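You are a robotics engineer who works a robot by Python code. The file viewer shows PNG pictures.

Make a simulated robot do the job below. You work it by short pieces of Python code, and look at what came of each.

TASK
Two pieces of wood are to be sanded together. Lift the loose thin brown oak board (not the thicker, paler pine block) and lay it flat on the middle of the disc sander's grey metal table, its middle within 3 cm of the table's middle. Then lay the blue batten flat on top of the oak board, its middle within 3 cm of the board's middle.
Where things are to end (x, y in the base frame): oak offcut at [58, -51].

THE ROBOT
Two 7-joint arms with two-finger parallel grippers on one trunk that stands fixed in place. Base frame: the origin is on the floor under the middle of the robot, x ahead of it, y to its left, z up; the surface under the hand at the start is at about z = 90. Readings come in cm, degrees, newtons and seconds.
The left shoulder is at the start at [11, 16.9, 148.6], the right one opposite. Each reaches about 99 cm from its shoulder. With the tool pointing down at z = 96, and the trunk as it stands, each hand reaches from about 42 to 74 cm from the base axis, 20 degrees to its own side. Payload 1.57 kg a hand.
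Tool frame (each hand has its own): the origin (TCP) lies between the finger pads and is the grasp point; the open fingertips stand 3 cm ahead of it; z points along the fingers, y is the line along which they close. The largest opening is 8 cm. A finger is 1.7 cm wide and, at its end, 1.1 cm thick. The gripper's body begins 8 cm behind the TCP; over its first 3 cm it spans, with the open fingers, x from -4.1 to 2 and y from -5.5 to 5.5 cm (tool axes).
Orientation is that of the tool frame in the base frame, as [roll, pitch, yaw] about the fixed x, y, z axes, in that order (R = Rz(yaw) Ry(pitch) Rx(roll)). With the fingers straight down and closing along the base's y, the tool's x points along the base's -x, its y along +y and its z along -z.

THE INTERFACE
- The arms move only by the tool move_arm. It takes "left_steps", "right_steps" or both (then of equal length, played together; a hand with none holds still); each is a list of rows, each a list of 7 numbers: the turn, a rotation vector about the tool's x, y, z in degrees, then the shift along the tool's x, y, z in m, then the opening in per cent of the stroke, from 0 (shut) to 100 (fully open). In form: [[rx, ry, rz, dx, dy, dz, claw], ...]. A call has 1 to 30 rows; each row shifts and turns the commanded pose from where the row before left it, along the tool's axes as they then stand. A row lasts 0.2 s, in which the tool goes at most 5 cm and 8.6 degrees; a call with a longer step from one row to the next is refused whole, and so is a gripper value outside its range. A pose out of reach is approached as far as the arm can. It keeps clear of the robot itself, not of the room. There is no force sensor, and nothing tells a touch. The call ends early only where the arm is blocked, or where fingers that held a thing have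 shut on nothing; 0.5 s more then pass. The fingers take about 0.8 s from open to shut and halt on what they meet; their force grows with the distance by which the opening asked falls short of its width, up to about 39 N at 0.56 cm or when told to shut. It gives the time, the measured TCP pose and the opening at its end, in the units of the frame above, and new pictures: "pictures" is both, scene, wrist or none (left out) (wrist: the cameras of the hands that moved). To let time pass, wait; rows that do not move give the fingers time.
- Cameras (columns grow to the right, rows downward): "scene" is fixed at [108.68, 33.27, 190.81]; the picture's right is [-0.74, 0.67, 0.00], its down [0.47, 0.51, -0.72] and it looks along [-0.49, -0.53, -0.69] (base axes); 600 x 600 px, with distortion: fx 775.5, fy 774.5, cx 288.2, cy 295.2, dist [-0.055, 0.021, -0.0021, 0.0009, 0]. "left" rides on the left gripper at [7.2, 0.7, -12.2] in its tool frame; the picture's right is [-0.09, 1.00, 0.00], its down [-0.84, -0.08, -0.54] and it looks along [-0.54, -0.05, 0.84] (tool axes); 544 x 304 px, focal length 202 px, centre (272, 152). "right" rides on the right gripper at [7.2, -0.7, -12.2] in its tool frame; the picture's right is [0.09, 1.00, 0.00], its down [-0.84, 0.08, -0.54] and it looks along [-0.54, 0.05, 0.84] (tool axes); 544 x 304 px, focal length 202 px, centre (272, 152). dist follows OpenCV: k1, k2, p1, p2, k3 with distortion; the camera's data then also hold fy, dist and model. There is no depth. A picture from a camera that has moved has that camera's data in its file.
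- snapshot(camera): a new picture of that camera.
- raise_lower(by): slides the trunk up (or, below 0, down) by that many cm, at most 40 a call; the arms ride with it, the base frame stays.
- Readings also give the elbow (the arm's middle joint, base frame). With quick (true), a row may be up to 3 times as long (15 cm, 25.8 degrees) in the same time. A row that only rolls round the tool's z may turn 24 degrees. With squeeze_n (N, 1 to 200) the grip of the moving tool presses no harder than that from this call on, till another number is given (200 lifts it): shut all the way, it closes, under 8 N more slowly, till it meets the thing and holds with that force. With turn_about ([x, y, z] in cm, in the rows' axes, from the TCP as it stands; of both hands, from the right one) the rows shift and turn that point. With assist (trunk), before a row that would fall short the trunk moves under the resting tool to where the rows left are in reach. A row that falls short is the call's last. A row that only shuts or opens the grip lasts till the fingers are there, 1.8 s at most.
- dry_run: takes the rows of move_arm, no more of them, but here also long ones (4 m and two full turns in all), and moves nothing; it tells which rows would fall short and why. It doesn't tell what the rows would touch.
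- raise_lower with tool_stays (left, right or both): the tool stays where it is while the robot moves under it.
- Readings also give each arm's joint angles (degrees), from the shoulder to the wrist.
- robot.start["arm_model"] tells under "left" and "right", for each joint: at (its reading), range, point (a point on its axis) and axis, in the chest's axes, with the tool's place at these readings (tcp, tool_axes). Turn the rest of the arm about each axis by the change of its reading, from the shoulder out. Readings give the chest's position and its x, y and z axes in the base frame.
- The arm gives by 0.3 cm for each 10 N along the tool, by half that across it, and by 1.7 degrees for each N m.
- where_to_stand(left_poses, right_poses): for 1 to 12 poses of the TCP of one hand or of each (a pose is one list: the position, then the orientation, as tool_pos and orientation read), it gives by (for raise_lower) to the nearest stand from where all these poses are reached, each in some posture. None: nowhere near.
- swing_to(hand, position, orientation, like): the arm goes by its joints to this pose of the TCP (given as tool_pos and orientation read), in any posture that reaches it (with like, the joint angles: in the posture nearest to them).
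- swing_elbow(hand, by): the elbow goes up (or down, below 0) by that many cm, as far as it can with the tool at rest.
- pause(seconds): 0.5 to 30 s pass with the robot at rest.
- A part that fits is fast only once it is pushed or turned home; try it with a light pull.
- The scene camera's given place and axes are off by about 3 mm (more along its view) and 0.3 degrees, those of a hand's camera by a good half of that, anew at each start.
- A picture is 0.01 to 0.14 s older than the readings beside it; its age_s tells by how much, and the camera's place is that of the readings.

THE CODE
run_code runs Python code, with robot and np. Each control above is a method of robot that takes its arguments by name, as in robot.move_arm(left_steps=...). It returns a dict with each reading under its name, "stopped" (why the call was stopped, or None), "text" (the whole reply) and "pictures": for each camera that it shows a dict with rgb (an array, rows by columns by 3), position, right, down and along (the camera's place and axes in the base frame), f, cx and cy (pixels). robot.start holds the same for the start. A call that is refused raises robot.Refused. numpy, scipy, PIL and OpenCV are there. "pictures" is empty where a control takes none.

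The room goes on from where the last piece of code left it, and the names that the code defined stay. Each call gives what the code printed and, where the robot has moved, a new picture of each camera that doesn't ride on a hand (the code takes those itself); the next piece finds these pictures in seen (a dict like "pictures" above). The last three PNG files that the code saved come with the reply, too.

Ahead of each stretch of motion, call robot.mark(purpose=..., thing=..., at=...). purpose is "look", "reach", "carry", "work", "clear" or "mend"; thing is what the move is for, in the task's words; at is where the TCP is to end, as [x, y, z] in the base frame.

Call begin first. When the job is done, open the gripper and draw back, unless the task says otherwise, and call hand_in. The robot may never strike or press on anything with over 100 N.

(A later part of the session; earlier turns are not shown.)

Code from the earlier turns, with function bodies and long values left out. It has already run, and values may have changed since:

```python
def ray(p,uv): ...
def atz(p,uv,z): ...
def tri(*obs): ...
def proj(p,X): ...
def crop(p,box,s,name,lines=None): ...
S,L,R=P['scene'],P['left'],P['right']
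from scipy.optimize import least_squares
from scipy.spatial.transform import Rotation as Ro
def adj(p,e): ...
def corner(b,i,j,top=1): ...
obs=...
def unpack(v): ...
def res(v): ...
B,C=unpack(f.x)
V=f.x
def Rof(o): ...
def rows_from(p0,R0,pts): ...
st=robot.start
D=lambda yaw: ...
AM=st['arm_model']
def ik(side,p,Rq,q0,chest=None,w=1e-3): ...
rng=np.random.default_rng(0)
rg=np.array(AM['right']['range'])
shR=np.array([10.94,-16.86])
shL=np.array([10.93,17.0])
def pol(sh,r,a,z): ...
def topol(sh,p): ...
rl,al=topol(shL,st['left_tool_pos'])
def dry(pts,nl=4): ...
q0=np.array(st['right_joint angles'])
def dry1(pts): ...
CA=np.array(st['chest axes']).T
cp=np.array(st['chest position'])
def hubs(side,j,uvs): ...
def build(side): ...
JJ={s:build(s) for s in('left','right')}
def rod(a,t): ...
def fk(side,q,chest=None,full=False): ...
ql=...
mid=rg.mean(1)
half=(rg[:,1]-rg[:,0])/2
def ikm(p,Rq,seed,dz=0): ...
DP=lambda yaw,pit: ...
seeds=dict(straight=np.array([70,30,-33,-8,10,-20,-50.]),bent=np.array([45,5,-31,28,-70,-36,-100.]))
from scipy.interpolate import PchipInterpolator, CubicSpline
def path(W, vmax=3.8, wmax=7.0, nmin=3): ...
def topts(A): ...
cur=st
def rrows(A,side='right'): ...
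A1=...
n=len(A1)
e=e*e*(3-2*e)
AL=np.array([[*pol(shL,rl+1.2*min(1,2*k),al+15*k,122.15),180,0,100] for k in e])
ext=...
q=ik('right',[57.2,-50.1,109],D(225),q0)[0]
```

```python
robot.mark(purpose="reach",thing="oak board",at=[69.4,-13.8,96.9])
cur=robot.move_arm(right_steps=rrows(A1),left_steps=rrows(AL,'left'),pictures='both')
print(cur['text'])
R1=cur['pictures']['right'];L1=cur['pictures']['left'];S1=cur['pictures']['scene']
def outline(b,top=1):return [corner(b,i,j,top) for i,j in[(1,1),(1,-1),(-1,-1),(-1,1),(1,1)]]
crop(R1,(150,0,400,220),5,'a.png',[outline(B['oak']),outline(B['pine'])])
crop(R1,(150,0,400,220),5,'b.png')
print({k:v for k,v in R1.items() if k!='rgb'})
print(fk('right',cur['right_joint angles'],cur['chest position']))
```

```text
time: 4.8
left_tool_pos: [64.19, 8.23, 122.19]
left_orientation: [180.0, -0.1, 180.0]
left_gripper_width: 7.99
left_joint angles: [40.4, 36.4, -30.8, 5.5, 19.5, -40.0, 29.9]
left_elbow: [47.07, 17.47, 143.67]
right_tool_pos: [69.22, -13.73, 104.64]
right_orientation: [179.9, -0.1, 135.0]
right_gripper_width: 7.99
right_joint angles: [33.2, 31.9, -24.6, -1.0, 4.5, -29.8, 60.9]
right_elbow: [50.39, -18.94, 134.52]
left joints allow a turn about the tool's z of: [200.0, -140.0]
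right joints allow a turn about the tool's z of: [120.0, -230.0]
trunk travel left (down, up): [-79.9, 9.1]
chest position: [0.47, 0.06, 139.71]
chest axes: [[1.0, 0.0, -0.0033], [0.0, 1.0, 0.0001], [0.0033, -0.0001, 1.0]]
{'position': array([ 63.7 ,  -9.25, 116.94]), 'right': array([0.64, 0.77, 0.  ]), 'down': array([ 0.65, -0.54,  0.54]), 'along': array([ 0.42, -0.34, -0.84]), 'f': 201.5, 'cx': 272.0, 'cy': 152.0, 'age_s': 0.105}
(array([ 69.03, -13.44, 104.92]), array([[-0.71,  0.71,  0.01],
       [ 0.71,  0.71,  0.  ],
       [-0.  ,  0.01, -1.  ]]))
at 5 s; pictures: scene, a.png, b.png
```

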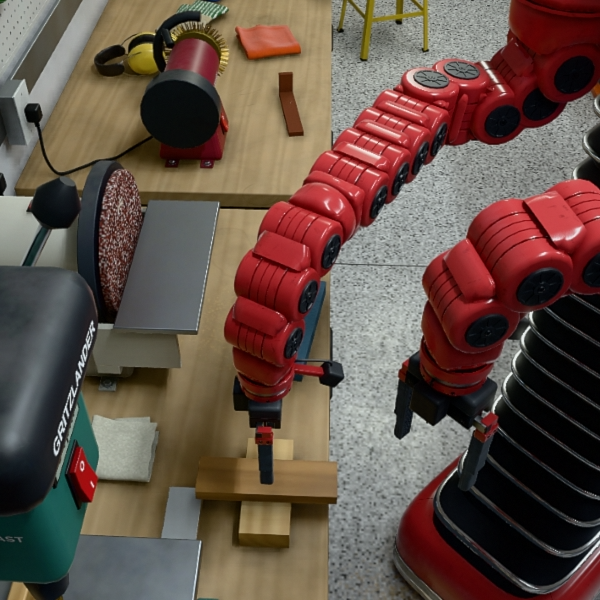

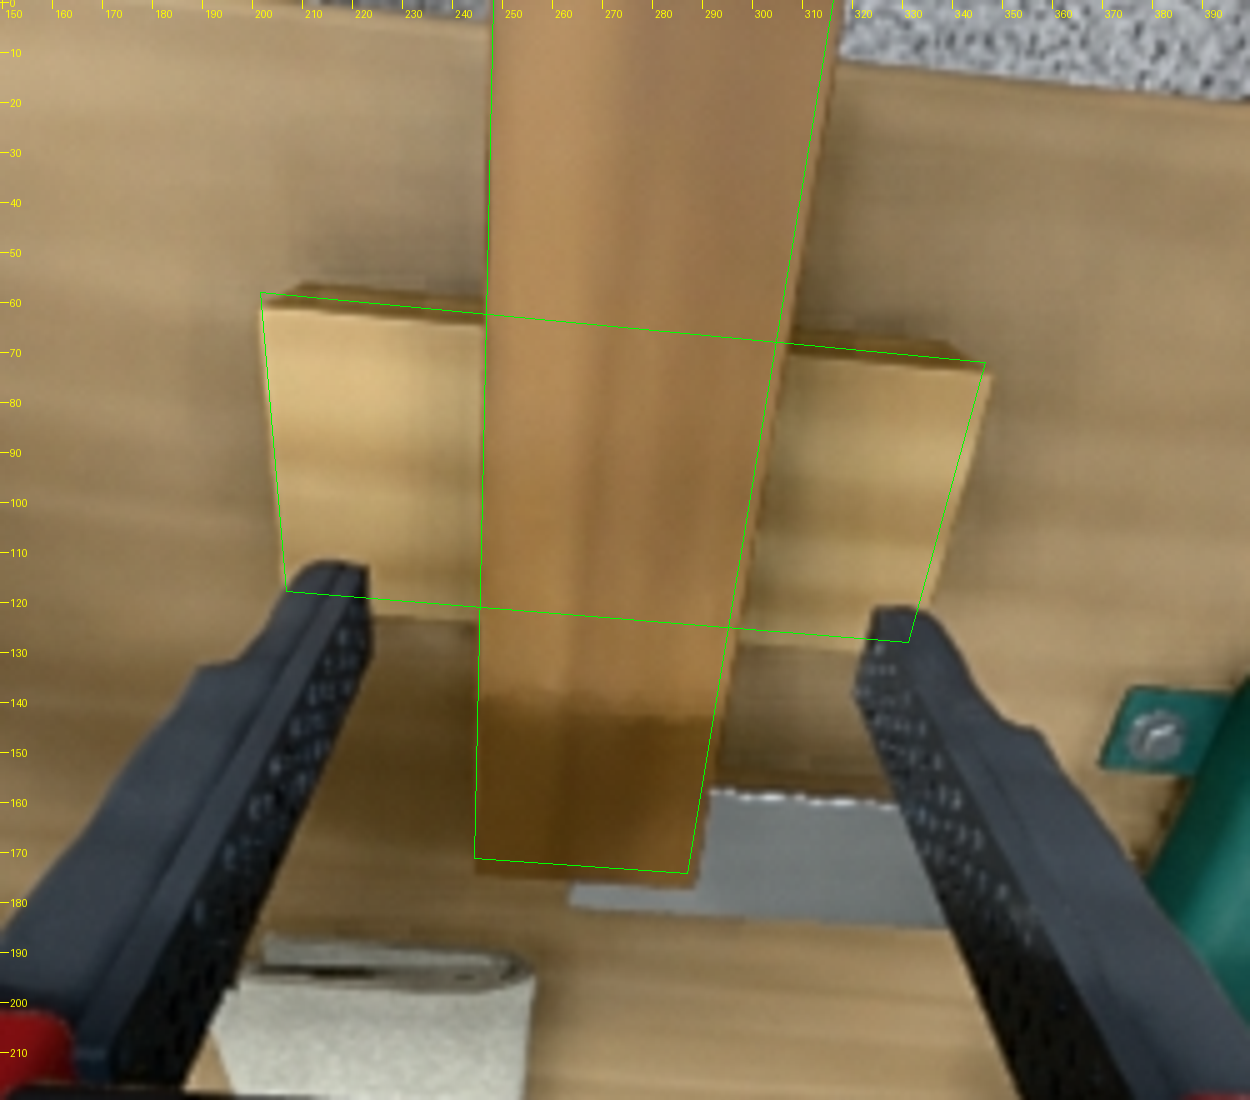

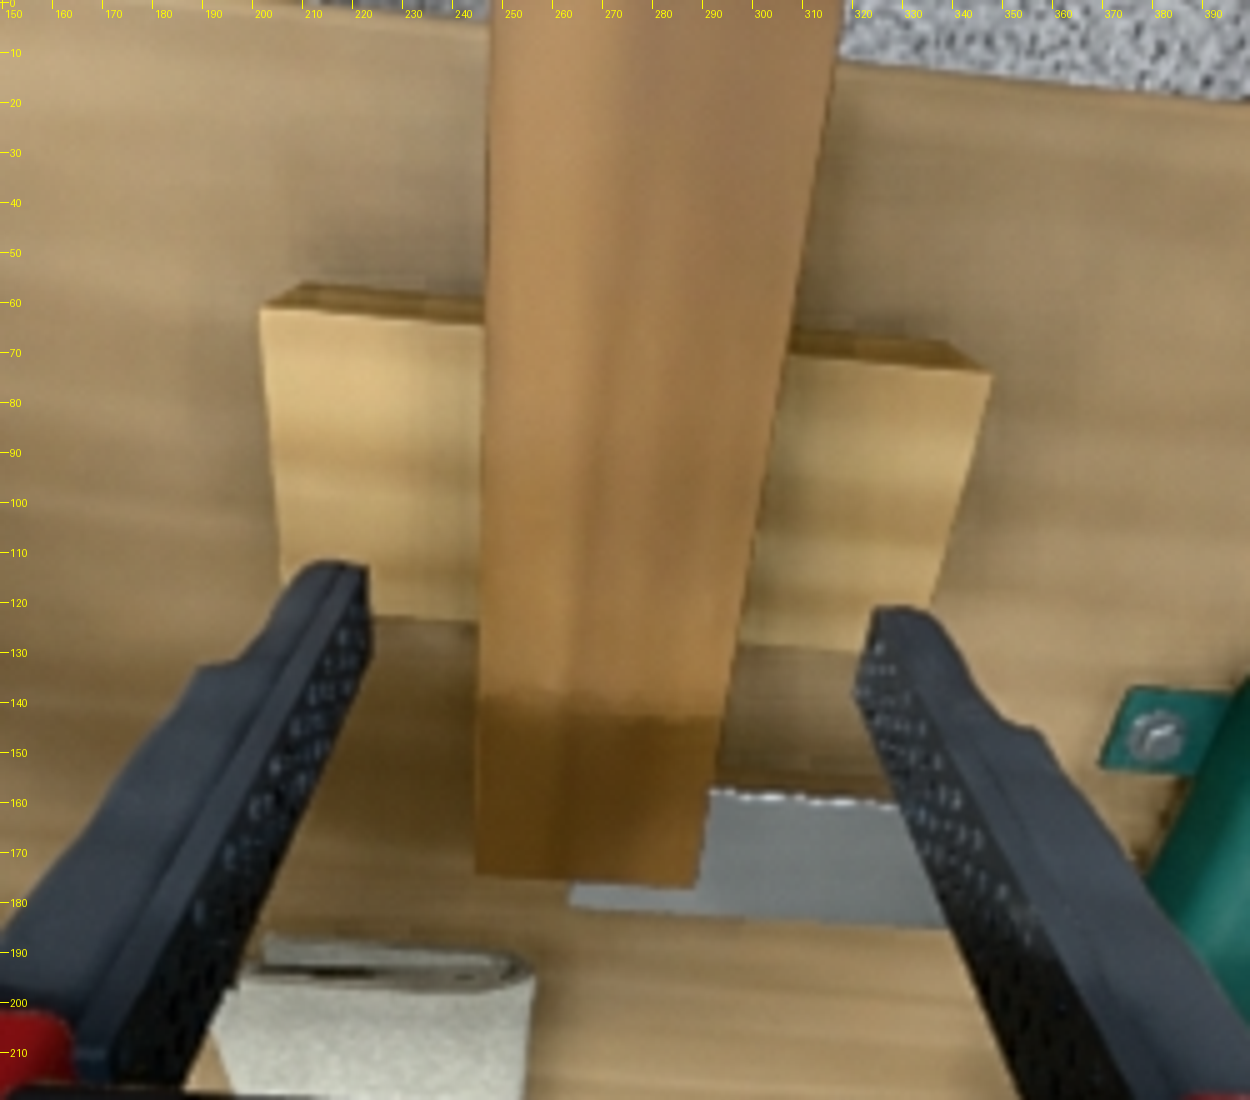

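```python
obs+= [('oak',1,-1,1,dict(R1=(244.6,174.2))),('oak',1,1,1,dict(R1=(288.6,177.3))),
('pine',-1,1,1,dict(R1=(201.3,60.7))),('pine',1,1,1,dict(R1=(348,74.3))),
('pine',-1,1,0,dict(R1=(210,55.8))),('pine',1,1,0,dict(R1=(338.5,67.8)))]
extra={'R1':R1}
def unpack(v):
    zb=v[42]
    B=dict(oak=[*v[18:24],v[29]],pine=[*v[24:30],zb],bat=[*v[30:36],zb],tab=[*v[36:42],v[41]-1.2])
    C=dict(S=adj(S,v[:6]),L=adj(L,v[6:12]),R=adj(R,v[12:18]))
    for k,p in extra.items():C[k]=adj(p,v[12:18])
    return B,C
f=least_squares(res,V);B,C=unpack(f.x);V=f.x
print(f.cost,f.x[:18].reshape(3,6));print(f.fun[-12:])
sd=np.sqrt(np.diag(np.linalg.inv(f.jac.T@f.jac)));print(sd[18:42].reshape(4,6))
for n in B:print(n,np.array(B[n]))
Rt=Rof(cur['right_orientation']);pt=np.array(cur['right_tool_pos'])
tips=pt+Rt.apply([[.85,-4,3],[-.85,-4,3],[.85,4,3],[-.85,4,3]])
print(proj(R1,tips),proj(C['R1'],tips))
print([atz(C['R1'],u,B['oak'][5]) for u in [(247.3,10),(316.5,12),(246.3,64),(307,70)]])
```

```text
20.829482936792083 [[-0.12 -0.15  0.41 -0.25  0.16  0.14]
 [-0.06  0.14 -0.26 -0.13 -0.06 -0.18]
 [-0.15 -0.14  0.17 -0.06 -0.14  0.34]]
[ 0.75 -0.22 -1.01 -0.86  0.08 -0.04 -0.2  -0.36  0.29  0.15 -0.1   0.04]
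[[0.11 0.11 0.18 0.07 0.05 0.17]
 [0.11 0.11 0.15 0.06 0.05 0.17]
 [0.14 0.12 0.18 0.08 0.05 0.17]
 [0.11 0.1  0.14 0.1  0.07 0.16]]
oak [ 69.47 -14.   -45.1   19.93   5.86  95.45  93.47]
pine [ 69.47 -13.99  44.9   15.91   6.86  93.47  89.79]
bat [ 42.87 -34.9   35.05  21.99   4.52  92.66  89.79]
tab [ 57.82 -50.87  45.08  31.77  12.75 105.78 104.58]
[[223.46 110.87]
 [224.24 130.  ]
 [322.18 119.28]
 [317.74 137.53]] [[225.08 112.27]
 [225.91 131.51]
 [324.86 120.1 ]
 [320.36 138.49]]
[array([ 61.57, -10.3 ,  95.45]), array([65.54, -5.81, 95.45]), array([ 64.63, -13.38,  95.45]), array([68.93, -9.16, 95.45])]
at 5 s; pictures: none, as the robot has not moved
```

```python
def now(g,pit=0,yaw=None):
    y=cur['right_orientation'][2]%360 if yaw is None else yaw
    return [*cur['right_tool_pos'],y,pit,g]
A=path([now(100),[69.47,-13.98,97.05,135,0,100]],vmax=3)
A=np.r_[A,[[*A[-1,:5],0]]]
cur=robot.move_arm(right_steps=rrows(A),squeeze_n=30,pictures='both')
print(cur['text'])
R2=cur['pictures']['right'];G_oak=dict(cur)
crop(R2,(100,0,444,260),4,'a.png',[outline(B['oak']),outline(B['pine'])])
crop(cur['pictures']['scene'],(180,400,350,560),6,'b.png')
```

```text
time: 7.4
left_tool_pos: [64.19, 8.24, 122.19]
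left_orientation: [-179.9, -0.1, 180.0]
left_gripper_width: 7.99
left_joint angles: [40.4, 36.4, -30.7, 5.5, 19.6, -40.0, 29.9]
left_elbow: [47.07, 17.47, 143.67]
right_tool_pos: [69.55, -14.02, 97.1]
right_orientation: [-179.7, 0.0, 134.9]
right_gripper_width: 5.94
right_joint angles: [24.1, 29.1, -18.3, -1.8, -1.9, -26.9, 57.9]
right_elbow: [51.53, -17.86, 129.34]
right joints allow a turn about the tool's z of: [120.0, -230.0]
trunk travel left (down, up): [-79.9, 9.1]
chest position: [0.47, 0.08, 139.71]
chest axes: [[1.0, 0.0, -0.0033], [0.0, 1.0, -0.0001], [0.0033, 0.0001, 1.0]]
at 7 s; pictures: scene, a.png, b.png
```

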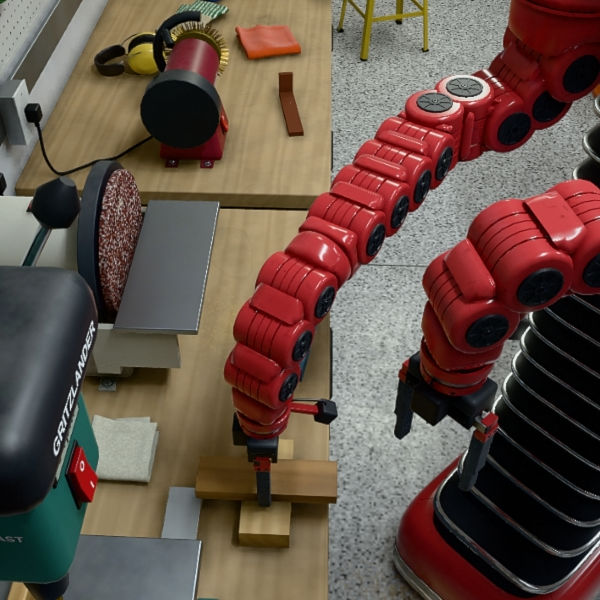

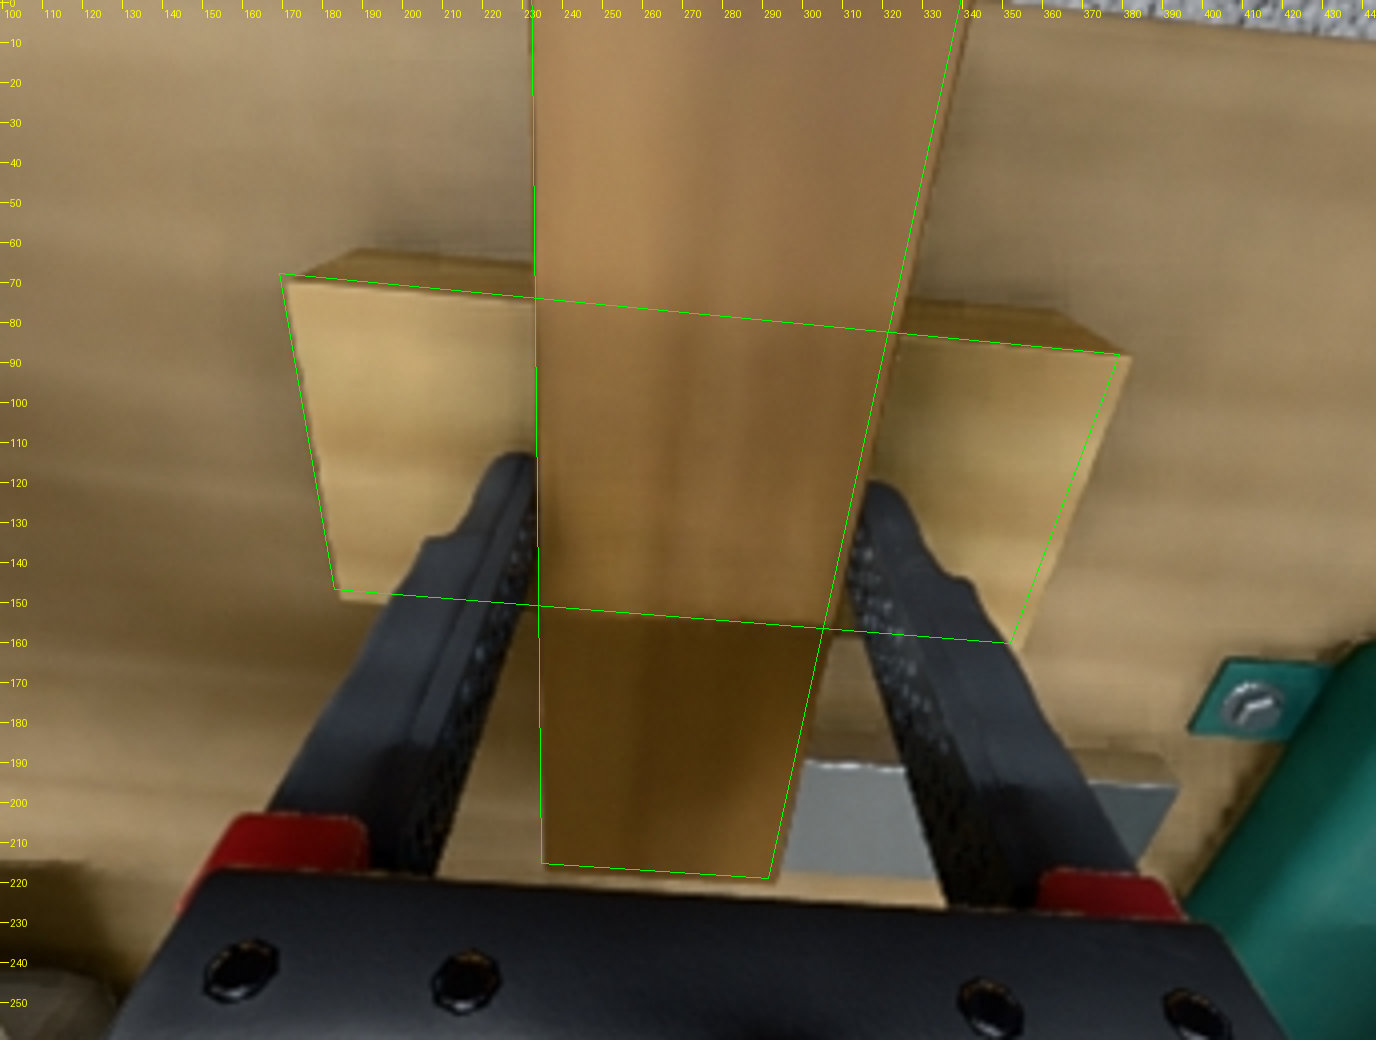

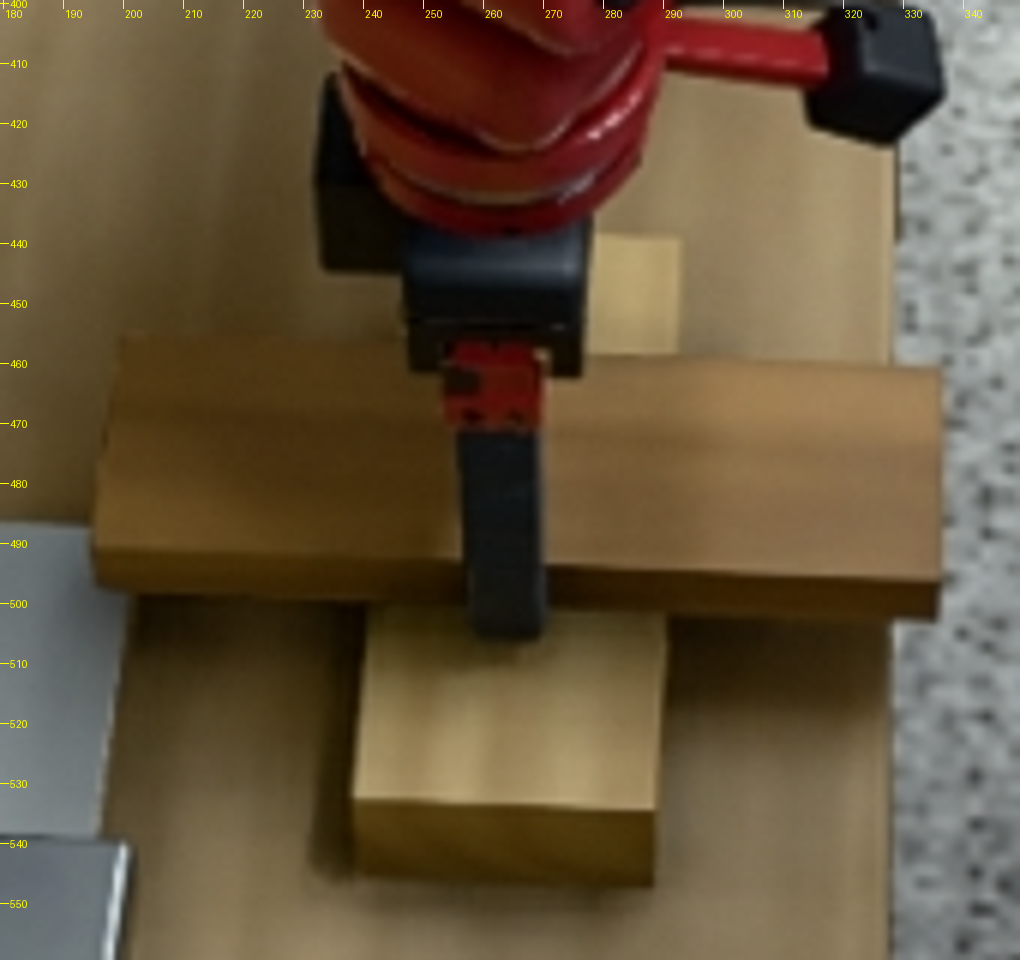

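```python
T_oak=np.array([57.45,-50.5,109.4])
p=cur['right_tool_pos']
A=path([now(0),[p[0],p[1],100.2,135,0,0],[68.2,-17.5,109,155,0,0],[66,-25.5,113.3,182,0,0],[62.3,-39,113.3,215,0,0],[*T_oak[:2],111.6,225,0,0]],wmax=7.6)
print(A,[float(round(topol(shR,a)[0],1)) for a in A])
t=robot.dry_run(right_steps=rrows(A))['text'];print(t)
if 'every row' in t:
    robot.mark(purpose="carry",thing="oak board",at=T_oak.tolist())
    cur=robot.move_arm(right_steps=rrows(A),pictures='both');print(cur['text'])
    R3=cur['pictures']['right'];S3=cur['pictures']['scene']
    p=cur['right_tool_pos'];held=[p[0],p[1],cur['right_orientation'][2],19.93,5.9,p[2]-1.65,p[2]-3.63]
    crop(adj(R3,V[12:18]),(100,0,444,260),4,'a.png',[outline(B['tab']),outline(held)])
    crop(adj(S3,V[:6]),(70,130,260,350),5,'b.png',[outline(B['tab']),outline(held),outline(held,0)])
```

```text
[[ 69.55 -14.02  98.51 134.92   0.     0.  ]
 [ 69.52 -14.1  101.34 135.56   0.     0.  ]
 [ 69.12 -15.06 104.8  141.59   0.     0.  ]
 [ 68.63 -16.32 107.35 148.94   0.     0.  ]
 [ 68.1  -17.79 109.31 156.3    0.     0.  ]
 [ 67.55 -19.66 111.   163.65   0.     0.  ]
 [ 66.97 -21.85 112.38 171.     0.     0.  ]
 [ 66.33 -24.26 113.19 178.36   0.     0.  ]
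 [ 65.66 -26.76 113.3  185.71   0.     0.  ]
 [ 65.02 -29.26 113.3  193.07   0.     0.  ]
 [ 64.35 -31.91 113.3  200.42   0.     0.  ]
 [ 63.53 -34.93 113.3  207.77   0.     0.  ]
 [ 62.48 -38.44 113.3  214.23   0.     0.  ]
 [ 61.25 -41.9  113.14 218.52   0.     0.  ]
 [ 59.86 -45.26 112.64 221.91   0.     0.  ]
 [ 58.6  -48.05 112.1  223.93   0.     0.  ]
 [ 57.79 -49.79 111.75 224.76   0.     0.  ]
 [ 57.45 -50.5  111.6  225.     0.     0.  ]] [58.7, 58.6, 58.2, 57.7, 57.2, 56.7, 56.2, 55.9, 55.6, 55.5, 55.5, 55.6, 55.9, 56.2, 56.6, 57.0, 57.3, 57.4]
every row is in reach
time: 11.5
left_tool_pos: [64.33, 8.16, 122.13]
left_orientation: [180.0, -0.2, 180.0]
left_gripper_width: 7.99
left_joint angles: [40.2, 36.5, -30.7, 5.4, 19.6, -40.0, 29.7]
left_elbow: [47.26, 17.51, 143.77]
right_tool_pos: [57.44, -50.55, 111.58]
right_orientation: [180.0, 0.1, -135.2]
right_gripper_width: 5.94
right_joint angles: [78.4, 33.1, -28.0, 2.0, 7.9, -34.2, -65.7]
right_elbow: [38.58, -43.22, 137.62]
right joints allow a turn about the tool's z of: [240.0, -100.0]
trunk travel left (down, up): [-79.9, 9.1]
chest position: [0.47, -0.17, 139.76]
chest axes: [[1.0, 0.0, -0.0033], [0.0, 1.0, 0.0011], [0.0033, -0.0011, 1.0]]
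at 11 s; pictures: scene, a.png, b.png
```

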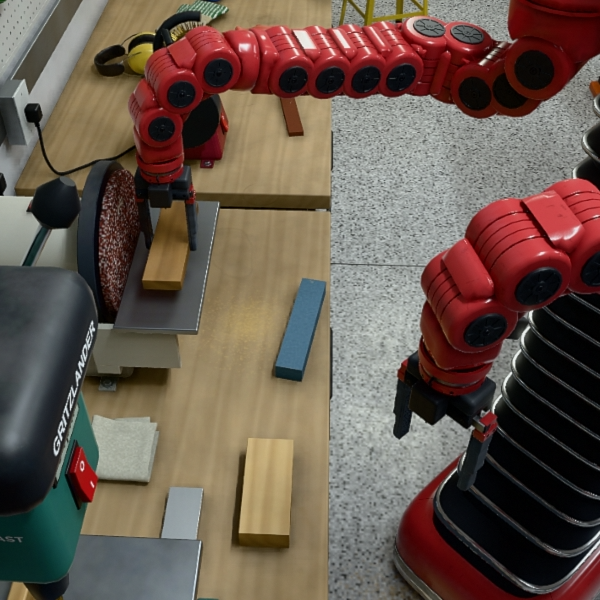

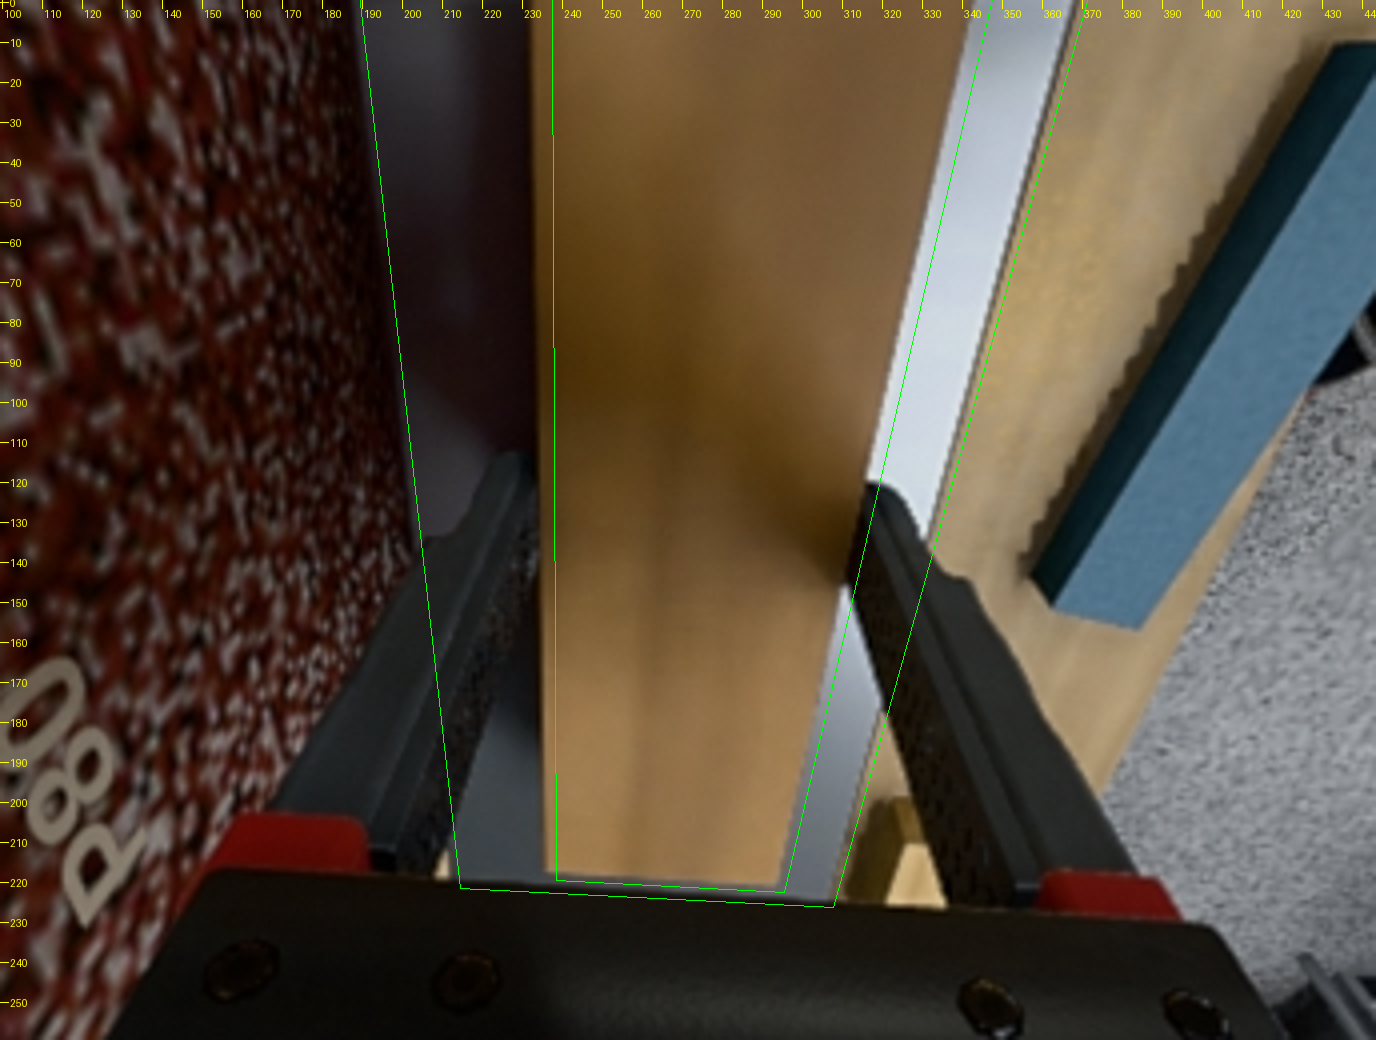

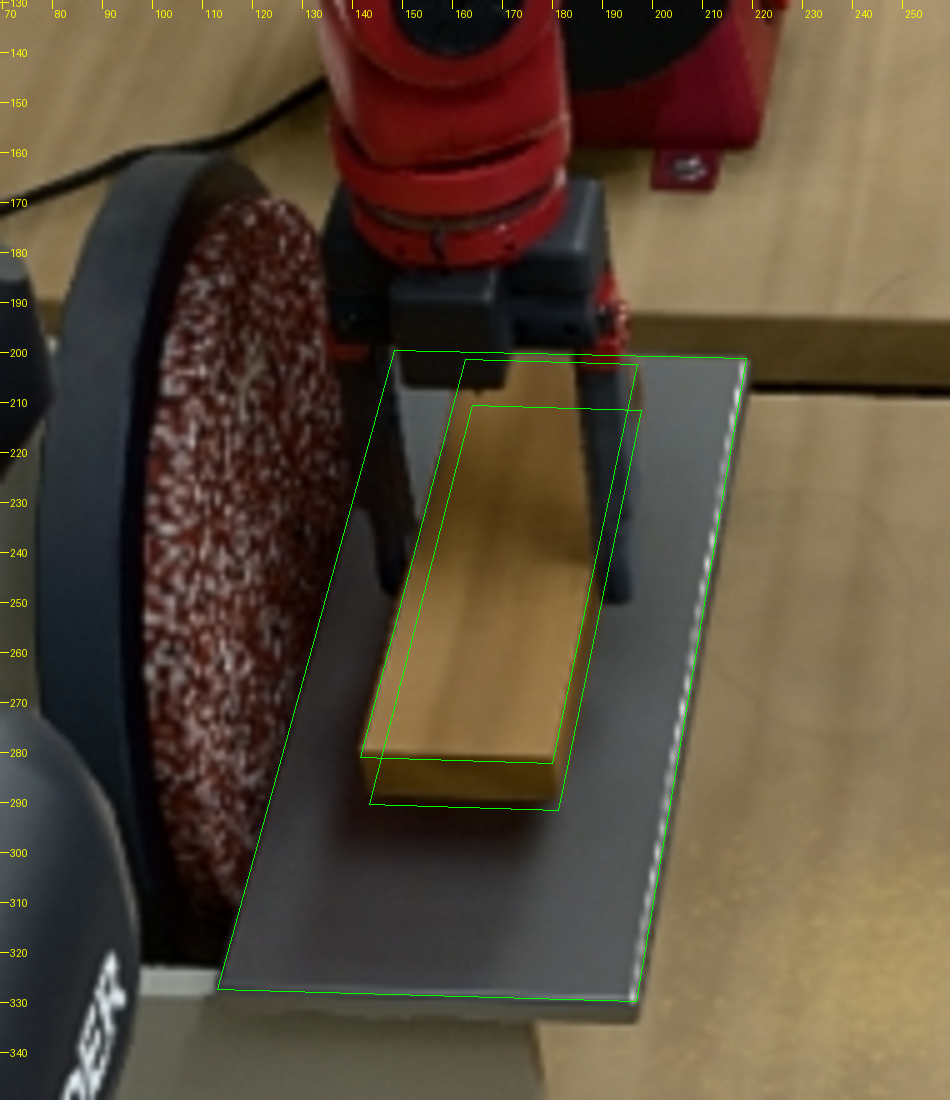

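```python
A=path([now(0),[*T_oak[:2],109.25,225,0,0]],vmax=1.5)
A=np.r_[A,[A[-1]]]
cur=robot.move_arm(right_steps=rrows(A),pictures='both');print(cur['text'])
R4=cur['pictures']['right'];S4=cur['pictures']['scene']
robot.mark(purpose="clear",thing="oak board",at=[57.45,-50.5,117.8])
cur=robot.move_arm(right_steps=[[0,0,0,0,0,0,90]],pictures='both');print(cur['text'])
R5=cur['pictures']['right'];S5=cur['pictures']['scene']
laid=[*T_oak[:2],45,19.93,5.9,107.76,105.78]
crop(adj(S4,V[:6]),(110,170,230,320),6,'a.png',[outline(laid),outline(laid,0)])
crop(adj(S5,V[:6]),(110,170,230,320),6,'b.png',[outline(laid),outline(laid,0)])
crop(R5,(100,0,444,260),3,'c.png')
```

```text
time: 12.8
left_tool_pos: [64.2, 8.21, 122.22]
left_orientation: [180.0, -0.1, 180.0]
left_gripper_width: 7.99
left_joint angles: [40.1, 36.5, -30.6, 5.4, 19.6, -39.9, 29.7]
left_elbow: [47.26, 17.51, 143.77]
right_tool_pos: [57.4, -50.66, 109.49]
right_orientation: [-179.8, 0.1, -134.7]
right_gripper_width: 5.94
right_joint angles: [78.1, 32.8, -28.1, 1.0, 7.0, -32.8, -66.6]
right_elbow: [39.01, -43.47, 136.68]
right joints allow a turn about the tool's z of: [240.0, -100.0]
trunk travel left (down, up): [-79.9, 9.1]
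chest position: [0.29, -0.07, 139.89]
chest axes: [[1.0, 0.0, -0.0024], [0.0, 1.0, 0.0004], [0.0024, -0.0004, 1.0]]
time: 13.6
left_tool_pos: [64.24, 8.19, 122.24]
left_orientation: [180.0, -0.1, 180.0]
left_gripper_width: 7.99
left_joint angles: [40.3, 36.5, -30.7, 5.4, 19.6, -39.9, 29.7]
left_elbow: [47.26, 17.51, 143.77]
right_tool_pos: [57.44, -50.62, 109.24]
right_orientation: [-179.9, 0.0, -134.7]
right_gripper_width: 7.19
right_joint angles: [78.1, 32.8, -28.0, 0.9, 6.9, -32.7, -66.6]
right_elbow: [38.81, -43.53, 136.82]
right joints allow a turn about the tool's z of: [240.0, -100.0]
trunk travel left (down, up): [-79.9, 9.1]
chest position: [0.38, -0.1, 139.76]
chest axes: [[1.0, 0.0, -0.003], [0.0, 1.0, 0.0007], [0.003, -0.0007, 1.0]]
at 14 s; pictures: scene, a.png, b.png, c.png
```

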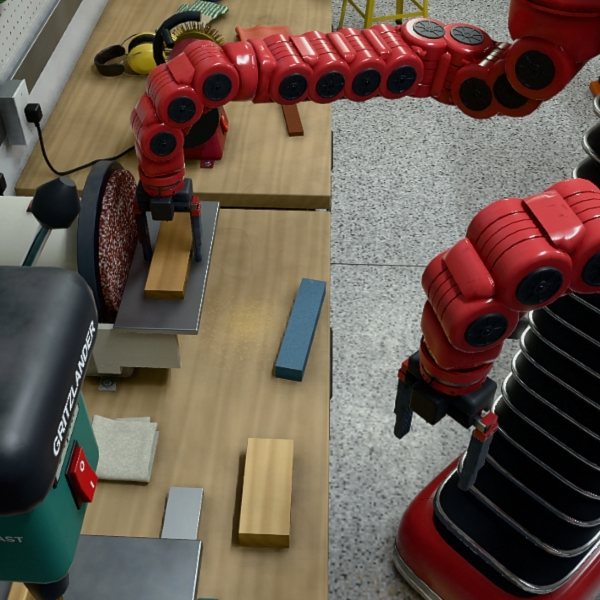

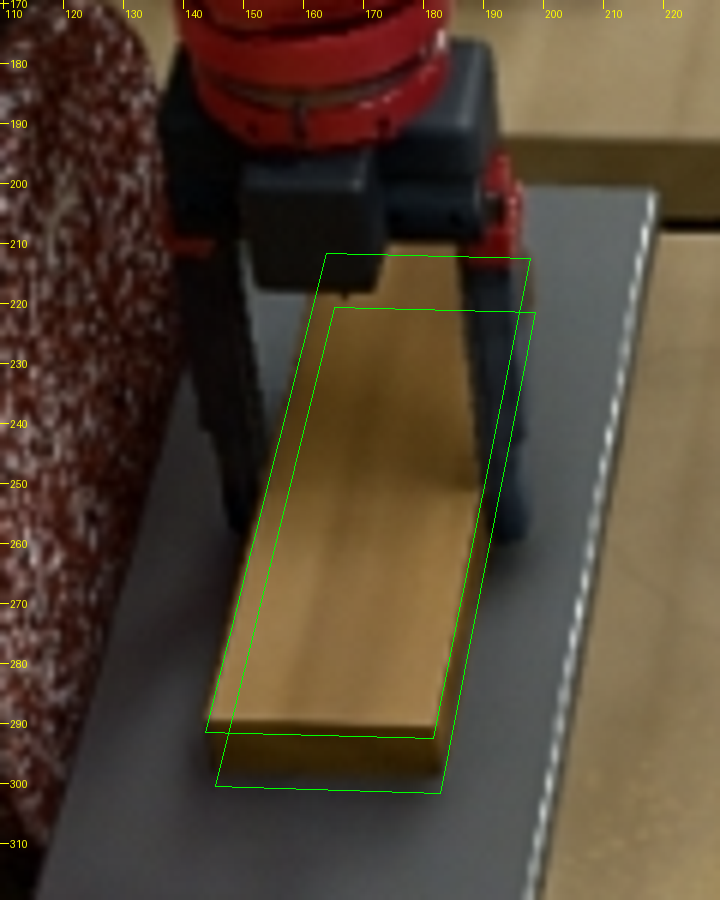

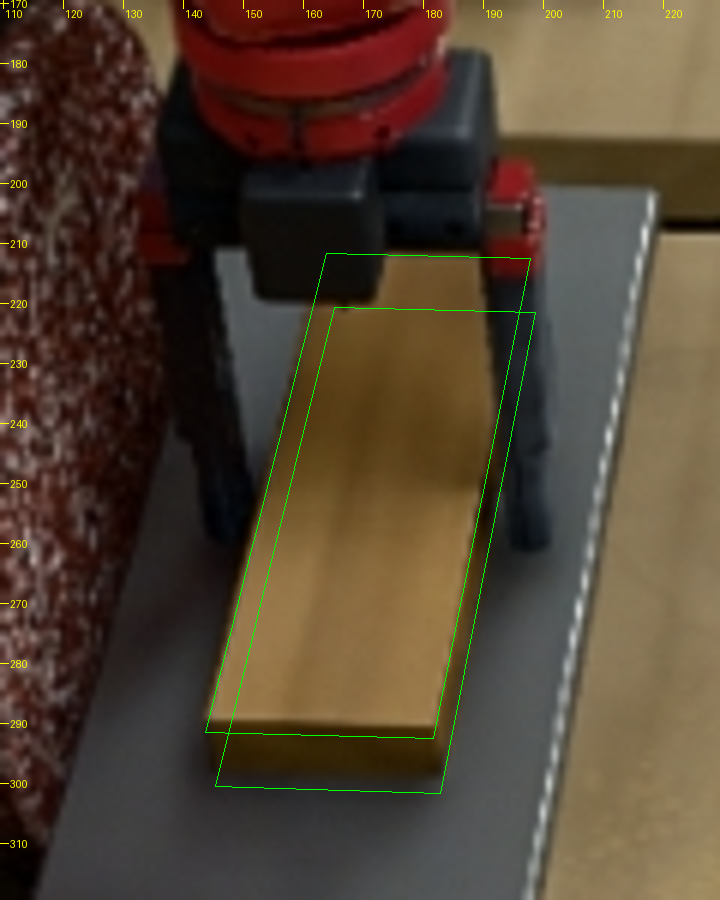

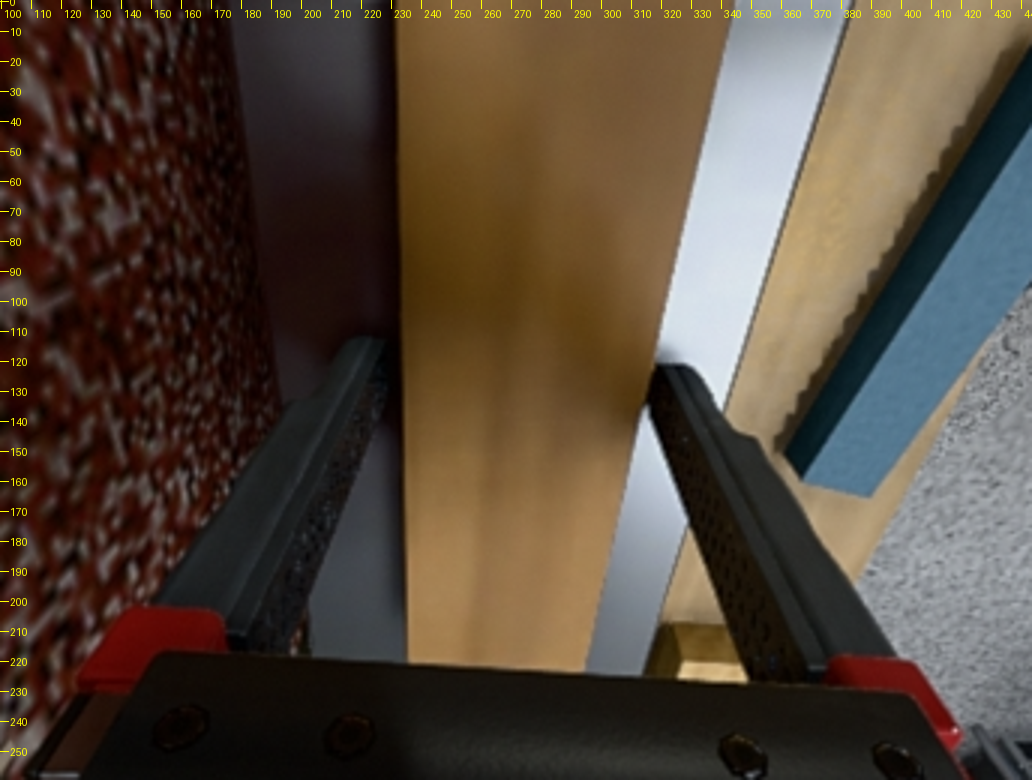

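```python
cur=robot.raise_lower(by=8.5);print(cur['text'])
ch=np.array(cur['chest position']);q=np.array(cur['right_joint angles'])
def sim(A,q):
    for a in A:
        q,er=ik('right',a[:3],DP(a[3],a[4]),q,ch);print(a,q.round(0),round(er,2))
pit=36
Gb=np.array([42.87,-34.9,93.5]);back=-DP(215,pit).apply([0,0,1])
A=path([now(90),[55.5,-40,115.5,222,pit*.55,90],[52,-33,108.5,217.5,pit*.93,90],[*(Gb+back*7),215,pit,90]])
sim(A,q)
Afull=np.r_[A,[[*Gb,215,pit,90]]]
print(robot.dry_run(right_steps=rrows(Afull))['text'])
ret=np.array([[*(Gb+[0,0,1.5]),215,pit,90],[*(Gb+back*7),215,pit,90],[51,-32,108,218,pit,90],[53.5,-37,114,222,pit,90],[57.4,-50.6,114,225,pit,90],[57.4,-50.6,111.5,225,pit,90],[57.4,-50.6,117,225,pit,90],[54,-44,122,225,pit,90]])
sim(ret,q)
print(len(Afull),robot.dry_run(right_steps=rrows(np.r_[Afull,ret]))['text'])
```

```text
time: 15.3
left_tool_pos: [64.29, 8.15, 130.59]
left_orientation: [180.0, -0.2, 180.0]
left_gripper_width: 7.99
left_joint angles: [40.6, 36.8, -30.9, 5.1, 20.3, -39.6, 29.6]
left_elbow: [47.51, 17.62, 152.88]
right_tool_pos: [57.42, -50.65, 117.5]
right_orientation: [-179.9, 0.0, -134.7]
right_gripper_width: 7.25
right_joint angles: [78.3, 33.0, -28.3, 0.5, 7.5, -32.2, -66.5]
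right_elbow: [38.72, -43.24, 145.27]
trunk travel left (down, up): [-88.4, 0.6]
chest position: [0.39, -0.19, 148.45]
chest axes: [[1.0, 0.0, -0.0033], [0.0, 1.0, 0.001], [0.0033, -0.001, 1.0]]
[ 57.28 -49.21 117.46 224.98   2.64  90.  ] [ 77.  34. -29.  -0.   7. -32. -64.] 0.0
[ 56.9  -46.36 117.16 224.25   7.89  90.  ] [ 77.  35. -32.  -1.   7. -32. -57.] 0.0
[ 56.21 -42.74 116.38 223.1   14.61  90.  ] [ 74.  36. -35.  -2.   6. -32. -49.] 0.0
[ 55.29 -39.29 115.2  221.67  21.14  90.  ] [ 68.  37. -36.  -4.   6. -32. -42.] 0.0
[ 54.27 -36.27 113.23 220.09  26.79  90.  ] [ 61.  36. -35.  -5.   2. -32. -36.] 0.0
[ 53.06 -33.86 110.61 218.5   31.43  90.  ] [ 55.  35. -34.  -6.  -3. -33. -30.] 0.0
[ 51.41 -32.89 107.43 217.09  34.01  90.  ] [ 52.  33. -32.  -7.  -6. -32. -26.] 0.0
[ 49.48 -32.67 104.21 216.04  35.25  90.  ] [ 51.  32. -32.  -9.  -9. -30. -23.] 0.0
[ 47.78 -32.57 101.53 215.4   35.83  90.  ] [ 50.  31. -31. -10. -11. -29. -20.] 0.0
[ 46.69 -32.54  99.85 215.1   35.99  90.  ] [ 50.  31. -31. -11. -12. -28. -19.] 0.0
[ 46.24 -32.54  99.16 215.    36.    90.  ] [ 50.  31. -31. -11. -13. -27. -18.] 0.0
every row is in reach
[ 42.87 -34.9   95.   215.    36.    90.  ] [ 62.  27. -33. -10. -25. -27. -16.] 0.0
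[ 46.24 -32.54  99.16 215.    36.    90.  ] [ 61.  27. -35.  -7. -23. -31. -18.] 0.0
[ 51. -32. 108. 218.  36.  90.] [ 59.  28. -36.  -2. -20. -37. -26.] 0.0
[ 53.5 -37.  114.  222.   36.   90. ] [ 58.  31. -34.  -1. -18. -38. -38.] 0.0
[ 57.4 -50.6 114.  225.   36.   90. ] [ 22.  29.  -2.   0. -33. -35. -68.] 0.23
[ 57.4 -50.6 111.5 225.   36.   90. ] [ 22.  28.  -2.   0. -33. -34. -66.] 0.56
[ 57.4 -50.6 117.  225.   36.   90. ] [ 24.  29.  -3.   2. -34. -37. -71.] 0.0
[ 54. -44. 122. 225.  36.  90.] [-25.  37.  28.  -5. -52. -32. -72.] 0.0
12 right hand would fall short: row 18 (row 18: the arm can't take that pose from this posture; short by 1.8 cm and 0.0 degrees; another posture of the arm reaches the last pose; with assist the robot looks for a place from which the rows are in reach)
at 15 s; pictures: scene
```

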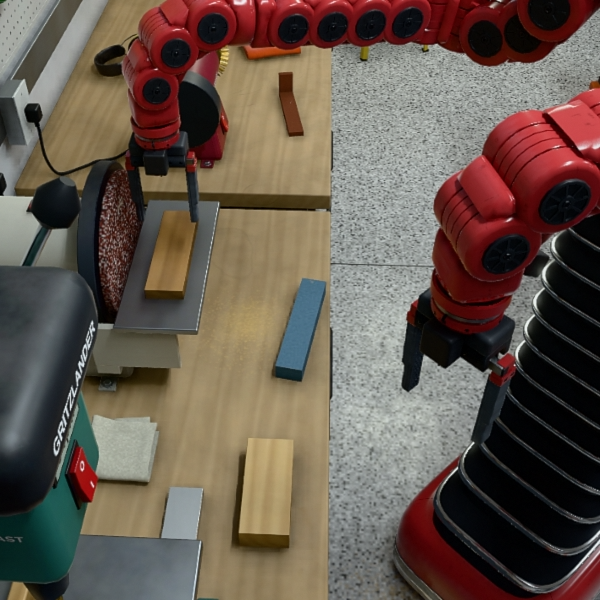

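```python
def simq(A,q):
    E=[];Q=[]
    for a in A:
        q,er=ik('right',a[:3],DP(a[3],a[4]),q,ch);E.append(er);Q.append(q)
    return np.array(E),np.array(Q)
for pit in (22,24,26,28,30,32):
    back=-DP(215,pit).apply([0,0,1])
    A=path([now(90),[56.5,-39.5,115.5,222,pit*.6,90],[53,-32,108.5,217.5,pit*.97,90],[*(Gb+back*7),215,pit,90]])
    ret=np.array([[*Gb,215,pit,90],[*(Gb+[0,0,1.5]),215,pit,90],[*(Gb+back*7),215,pit,90],[52,-30,108,218,pit,90],[56,-35,114.5,222,pit,90],[57.4,-50.6,114,225,pit,90],[57.4,-50.6,111.3,225,pit,90],[57.4,-50.6,117,225,pit,90]])
    E,Q=simq(np.r_[A,ret],q);print(pit,len(A),E,Q[len(A)].round(0),Q[-2].round(0))
    print('   ',robot.dry_run(right_steps=rrows(np.r_[A,ret]))['text'])
```

```text
22 12 [0.   0.   0.   0.39 0.77 0.93 0.93 1.12 1.35 1.41 1.35 1.33 0.   0.48 1.33 1.56 0.08 0.   0.   0.  ] [ 58.  33. -35. -17.  -1. -15. -24.] [ 49.  31. -16.  -3. -17. -31. -61.]
    right hand would fall short: row 4, 5, 6, 7, 8, 9, 10, 11, 12, 13, 14, 15, 16, 17 (row 4: joint 2, 3 at its end (1 is at the shoulder); short by 1.3 cm and 1.0 degrees; another posture of the arm reaches the last pose; with assist the robot looks for a place from which the rows are in reach)
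24 12 [0.   0.   0.   0.22 0.51 0.57 0.49 0.62 0.79 0.82 0.74 0.71 0.   0.01 0.71 1.07 0.   0.   0.   0.  ] [ 55.  33. -33. -17.  -4. -16. -22.] [ 46.  31. -15.  -2. -20. -32. -62.]
    right hand would fall short: row 5, 6, 7, 8, 9, 10, 11, 12, 13, 15, 16, 17 (row 5: joint 2, 3 at its end (1 is at the shoulder); short by 3.9 cm and 4.0 degrees; another posture of the arm reaches the last pose; with assist the robot looks for a place from which the rows are in reach)
26 12 [0.   0.   0.   0.04 0.24 0.2  0.04 0.11 0.23 0.21 0.11 0.07 0.   0.   0.07 0.57 0.   0.   0.   0.  ] [ 51.  32. -30. -17.  -8. -16. -21.] [ 43.  30. -13.  -2. -22. -32. -62.]
    right hand would fall short: row 5, 6, 11, 12, 16, 17 (row 5: joint 2, 3 at its end (1 is at the shoulder); short by 2.6 cm and 3.0 degrees; another posture of the arm reaches the last pose; with assist the robot looks for a place from which the rows are in reach)
28 12 [0.   0.   0.   0.   0.   0.   0.   0.   0.   0.   0.   0.   0.   0.   0.   0.06 0.   0.   0.   0.  ] [ 52.  31. -30. -16. -11. -18. -19.] [ 39.  30. -11.  -1. -25. -33. -63.]
    every row is in reach
30 12 [0. 0. 0. 0. 0. 0. 0. 0. 0. 0. 0. 0. 0. 0. 0. 0. 0. 0. 0. 0.] [ 54.  30. -30. -15. -15. -20. -18.] [ 34.  29.  -8.  -0. -27. -33. -64.]
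    every row is in reach
32 12 [0.   0.   0.   0.   0.   0.   0.   0.   0.   0.   0.   0.   0.   0.   0.   0.   0.   0.   0.03 0.  ] [ 53.  29. -30. -14. -18. -22. -17.] [ 24.  28.  -2.   0. -30. -33. -67.]
    every row is in reach
at 15 s; pictures: scene
```

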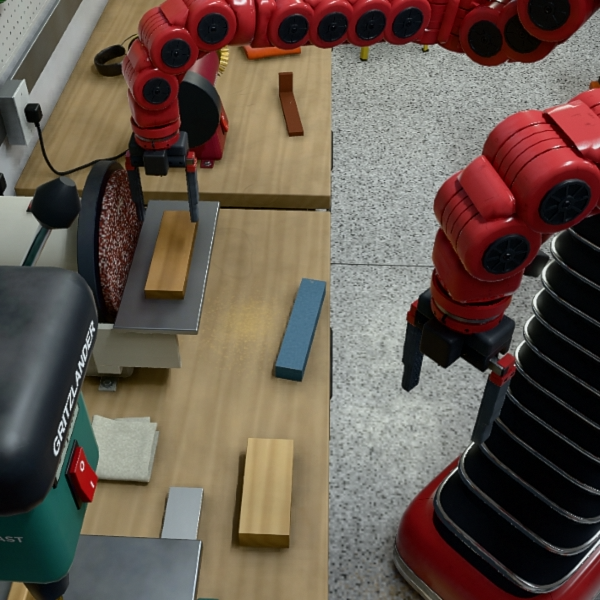

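```python
pit=30;back=-DP(215,pit).apply([0,0,1])
def boxd(b,X):
    x,y,yaw,l,w,z1,z0=b;a=np.radians(yaw);d=X-[x,y,(z1+z0)/2]
    c=np.stack([d[:,0]*np.cos(a)+d[:,1]*np.sin(a),-d[:,0]*np.sin(a)+d[:,1]*np.cos(a),d[:,2]],1)
    return np.linalg.norm(np.maximum(abs(c)-[l/2,w/2,(z1-z0)/2],0),axis=1).min()
tb=B['tab']
OB=dict(table=[*tb[:5],106,90],oak=[57.4,-50.6,45,20,6,108,106],disc=[tb[0]+8.4*.707,tb[1]-8.4*.707,45,30,4,125,90],pine=B['pine'])
hand=np.array([[x,y,z] for x in(-.85,.85) for y in(-4.8,-3,3,4.8) for z in(3,0,-4,-8)]+[[x,y,z] for x in(-4.1,2) for y in(-5.2,5.2) for z in(-8,-11)]+[[9,y,-13] for y in(-2.5,1)])
def clear(A,pts):
    X=np.concatenate([a[:3]+DP(a[3],a[4]).apply(pts) for a in A]);return {k:float(round(boxd(b,X),1)) for k,b in OB.items()}
A=path([now(90),[56.3,-39.5,115.5,222,pit*.6,90],[52.8,-32,108.5,217.5,pit*.97,90],[*(Gb+back*7),215,pit,90]])
cl=clear(A,hand);print(cl)
t=robot.dry_run(right_steps=rrows(A))['text'];print(t)
if 'every row' in t and cl['table']>2 and cl['oak']>2 and cl['disc']>1.2:
    robot.mark(purpose="reach",thing="blue batten",at=Gb.tolist())
    cur=robot.move_arm(right_steps=rrows(A),pictures='both');print(cur['text'])
    R6=cur['pictures']['right']
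    crop(R6,(150,0,400,240),5,'a.png',[outline(B['bat'])])
```

```text
{'table': 4.2, 'oak': 4.5, 'disc': 2.6, 'pine': 18.0}
every row is in reach
time: 18.2
left_tool_pos: [64.21, 8.17, 130.72]
left_orientation: [180.0, -0.1, 180.0]
left_gripper_width: 7.99
left_joint angles: [40.7, 36.7, -30.9, 5.1, 20.3, -39.6, 29.7]
left_elbow: [47.51, 17.62, 152.88]
right_tool_pos: [45.6, -32.82, 99.5]
right_orientation: [-179.9, -29.9, -144.9]
right_gripper_width: 7.25
right_joint angles: [52.6, 34.9, -35.8, -14.6, 4.5, -21.6, -22.9]
right_elbow: [45.97, -24.61, 137.99]
right joints allow a turn about the tool's z of: [190.0, -150.0]
trunk travel left (down, up): [-88.4, 0.6]
chest position: [0.61, -0.04, 148.4]
chest axes: [[1.0, 0.0001, -0.0033], [-0.0001, 1.0, 0.0004], [0.0033, -0.0004, 1.0]]
at 18 s; pictures: scene, a.png
```

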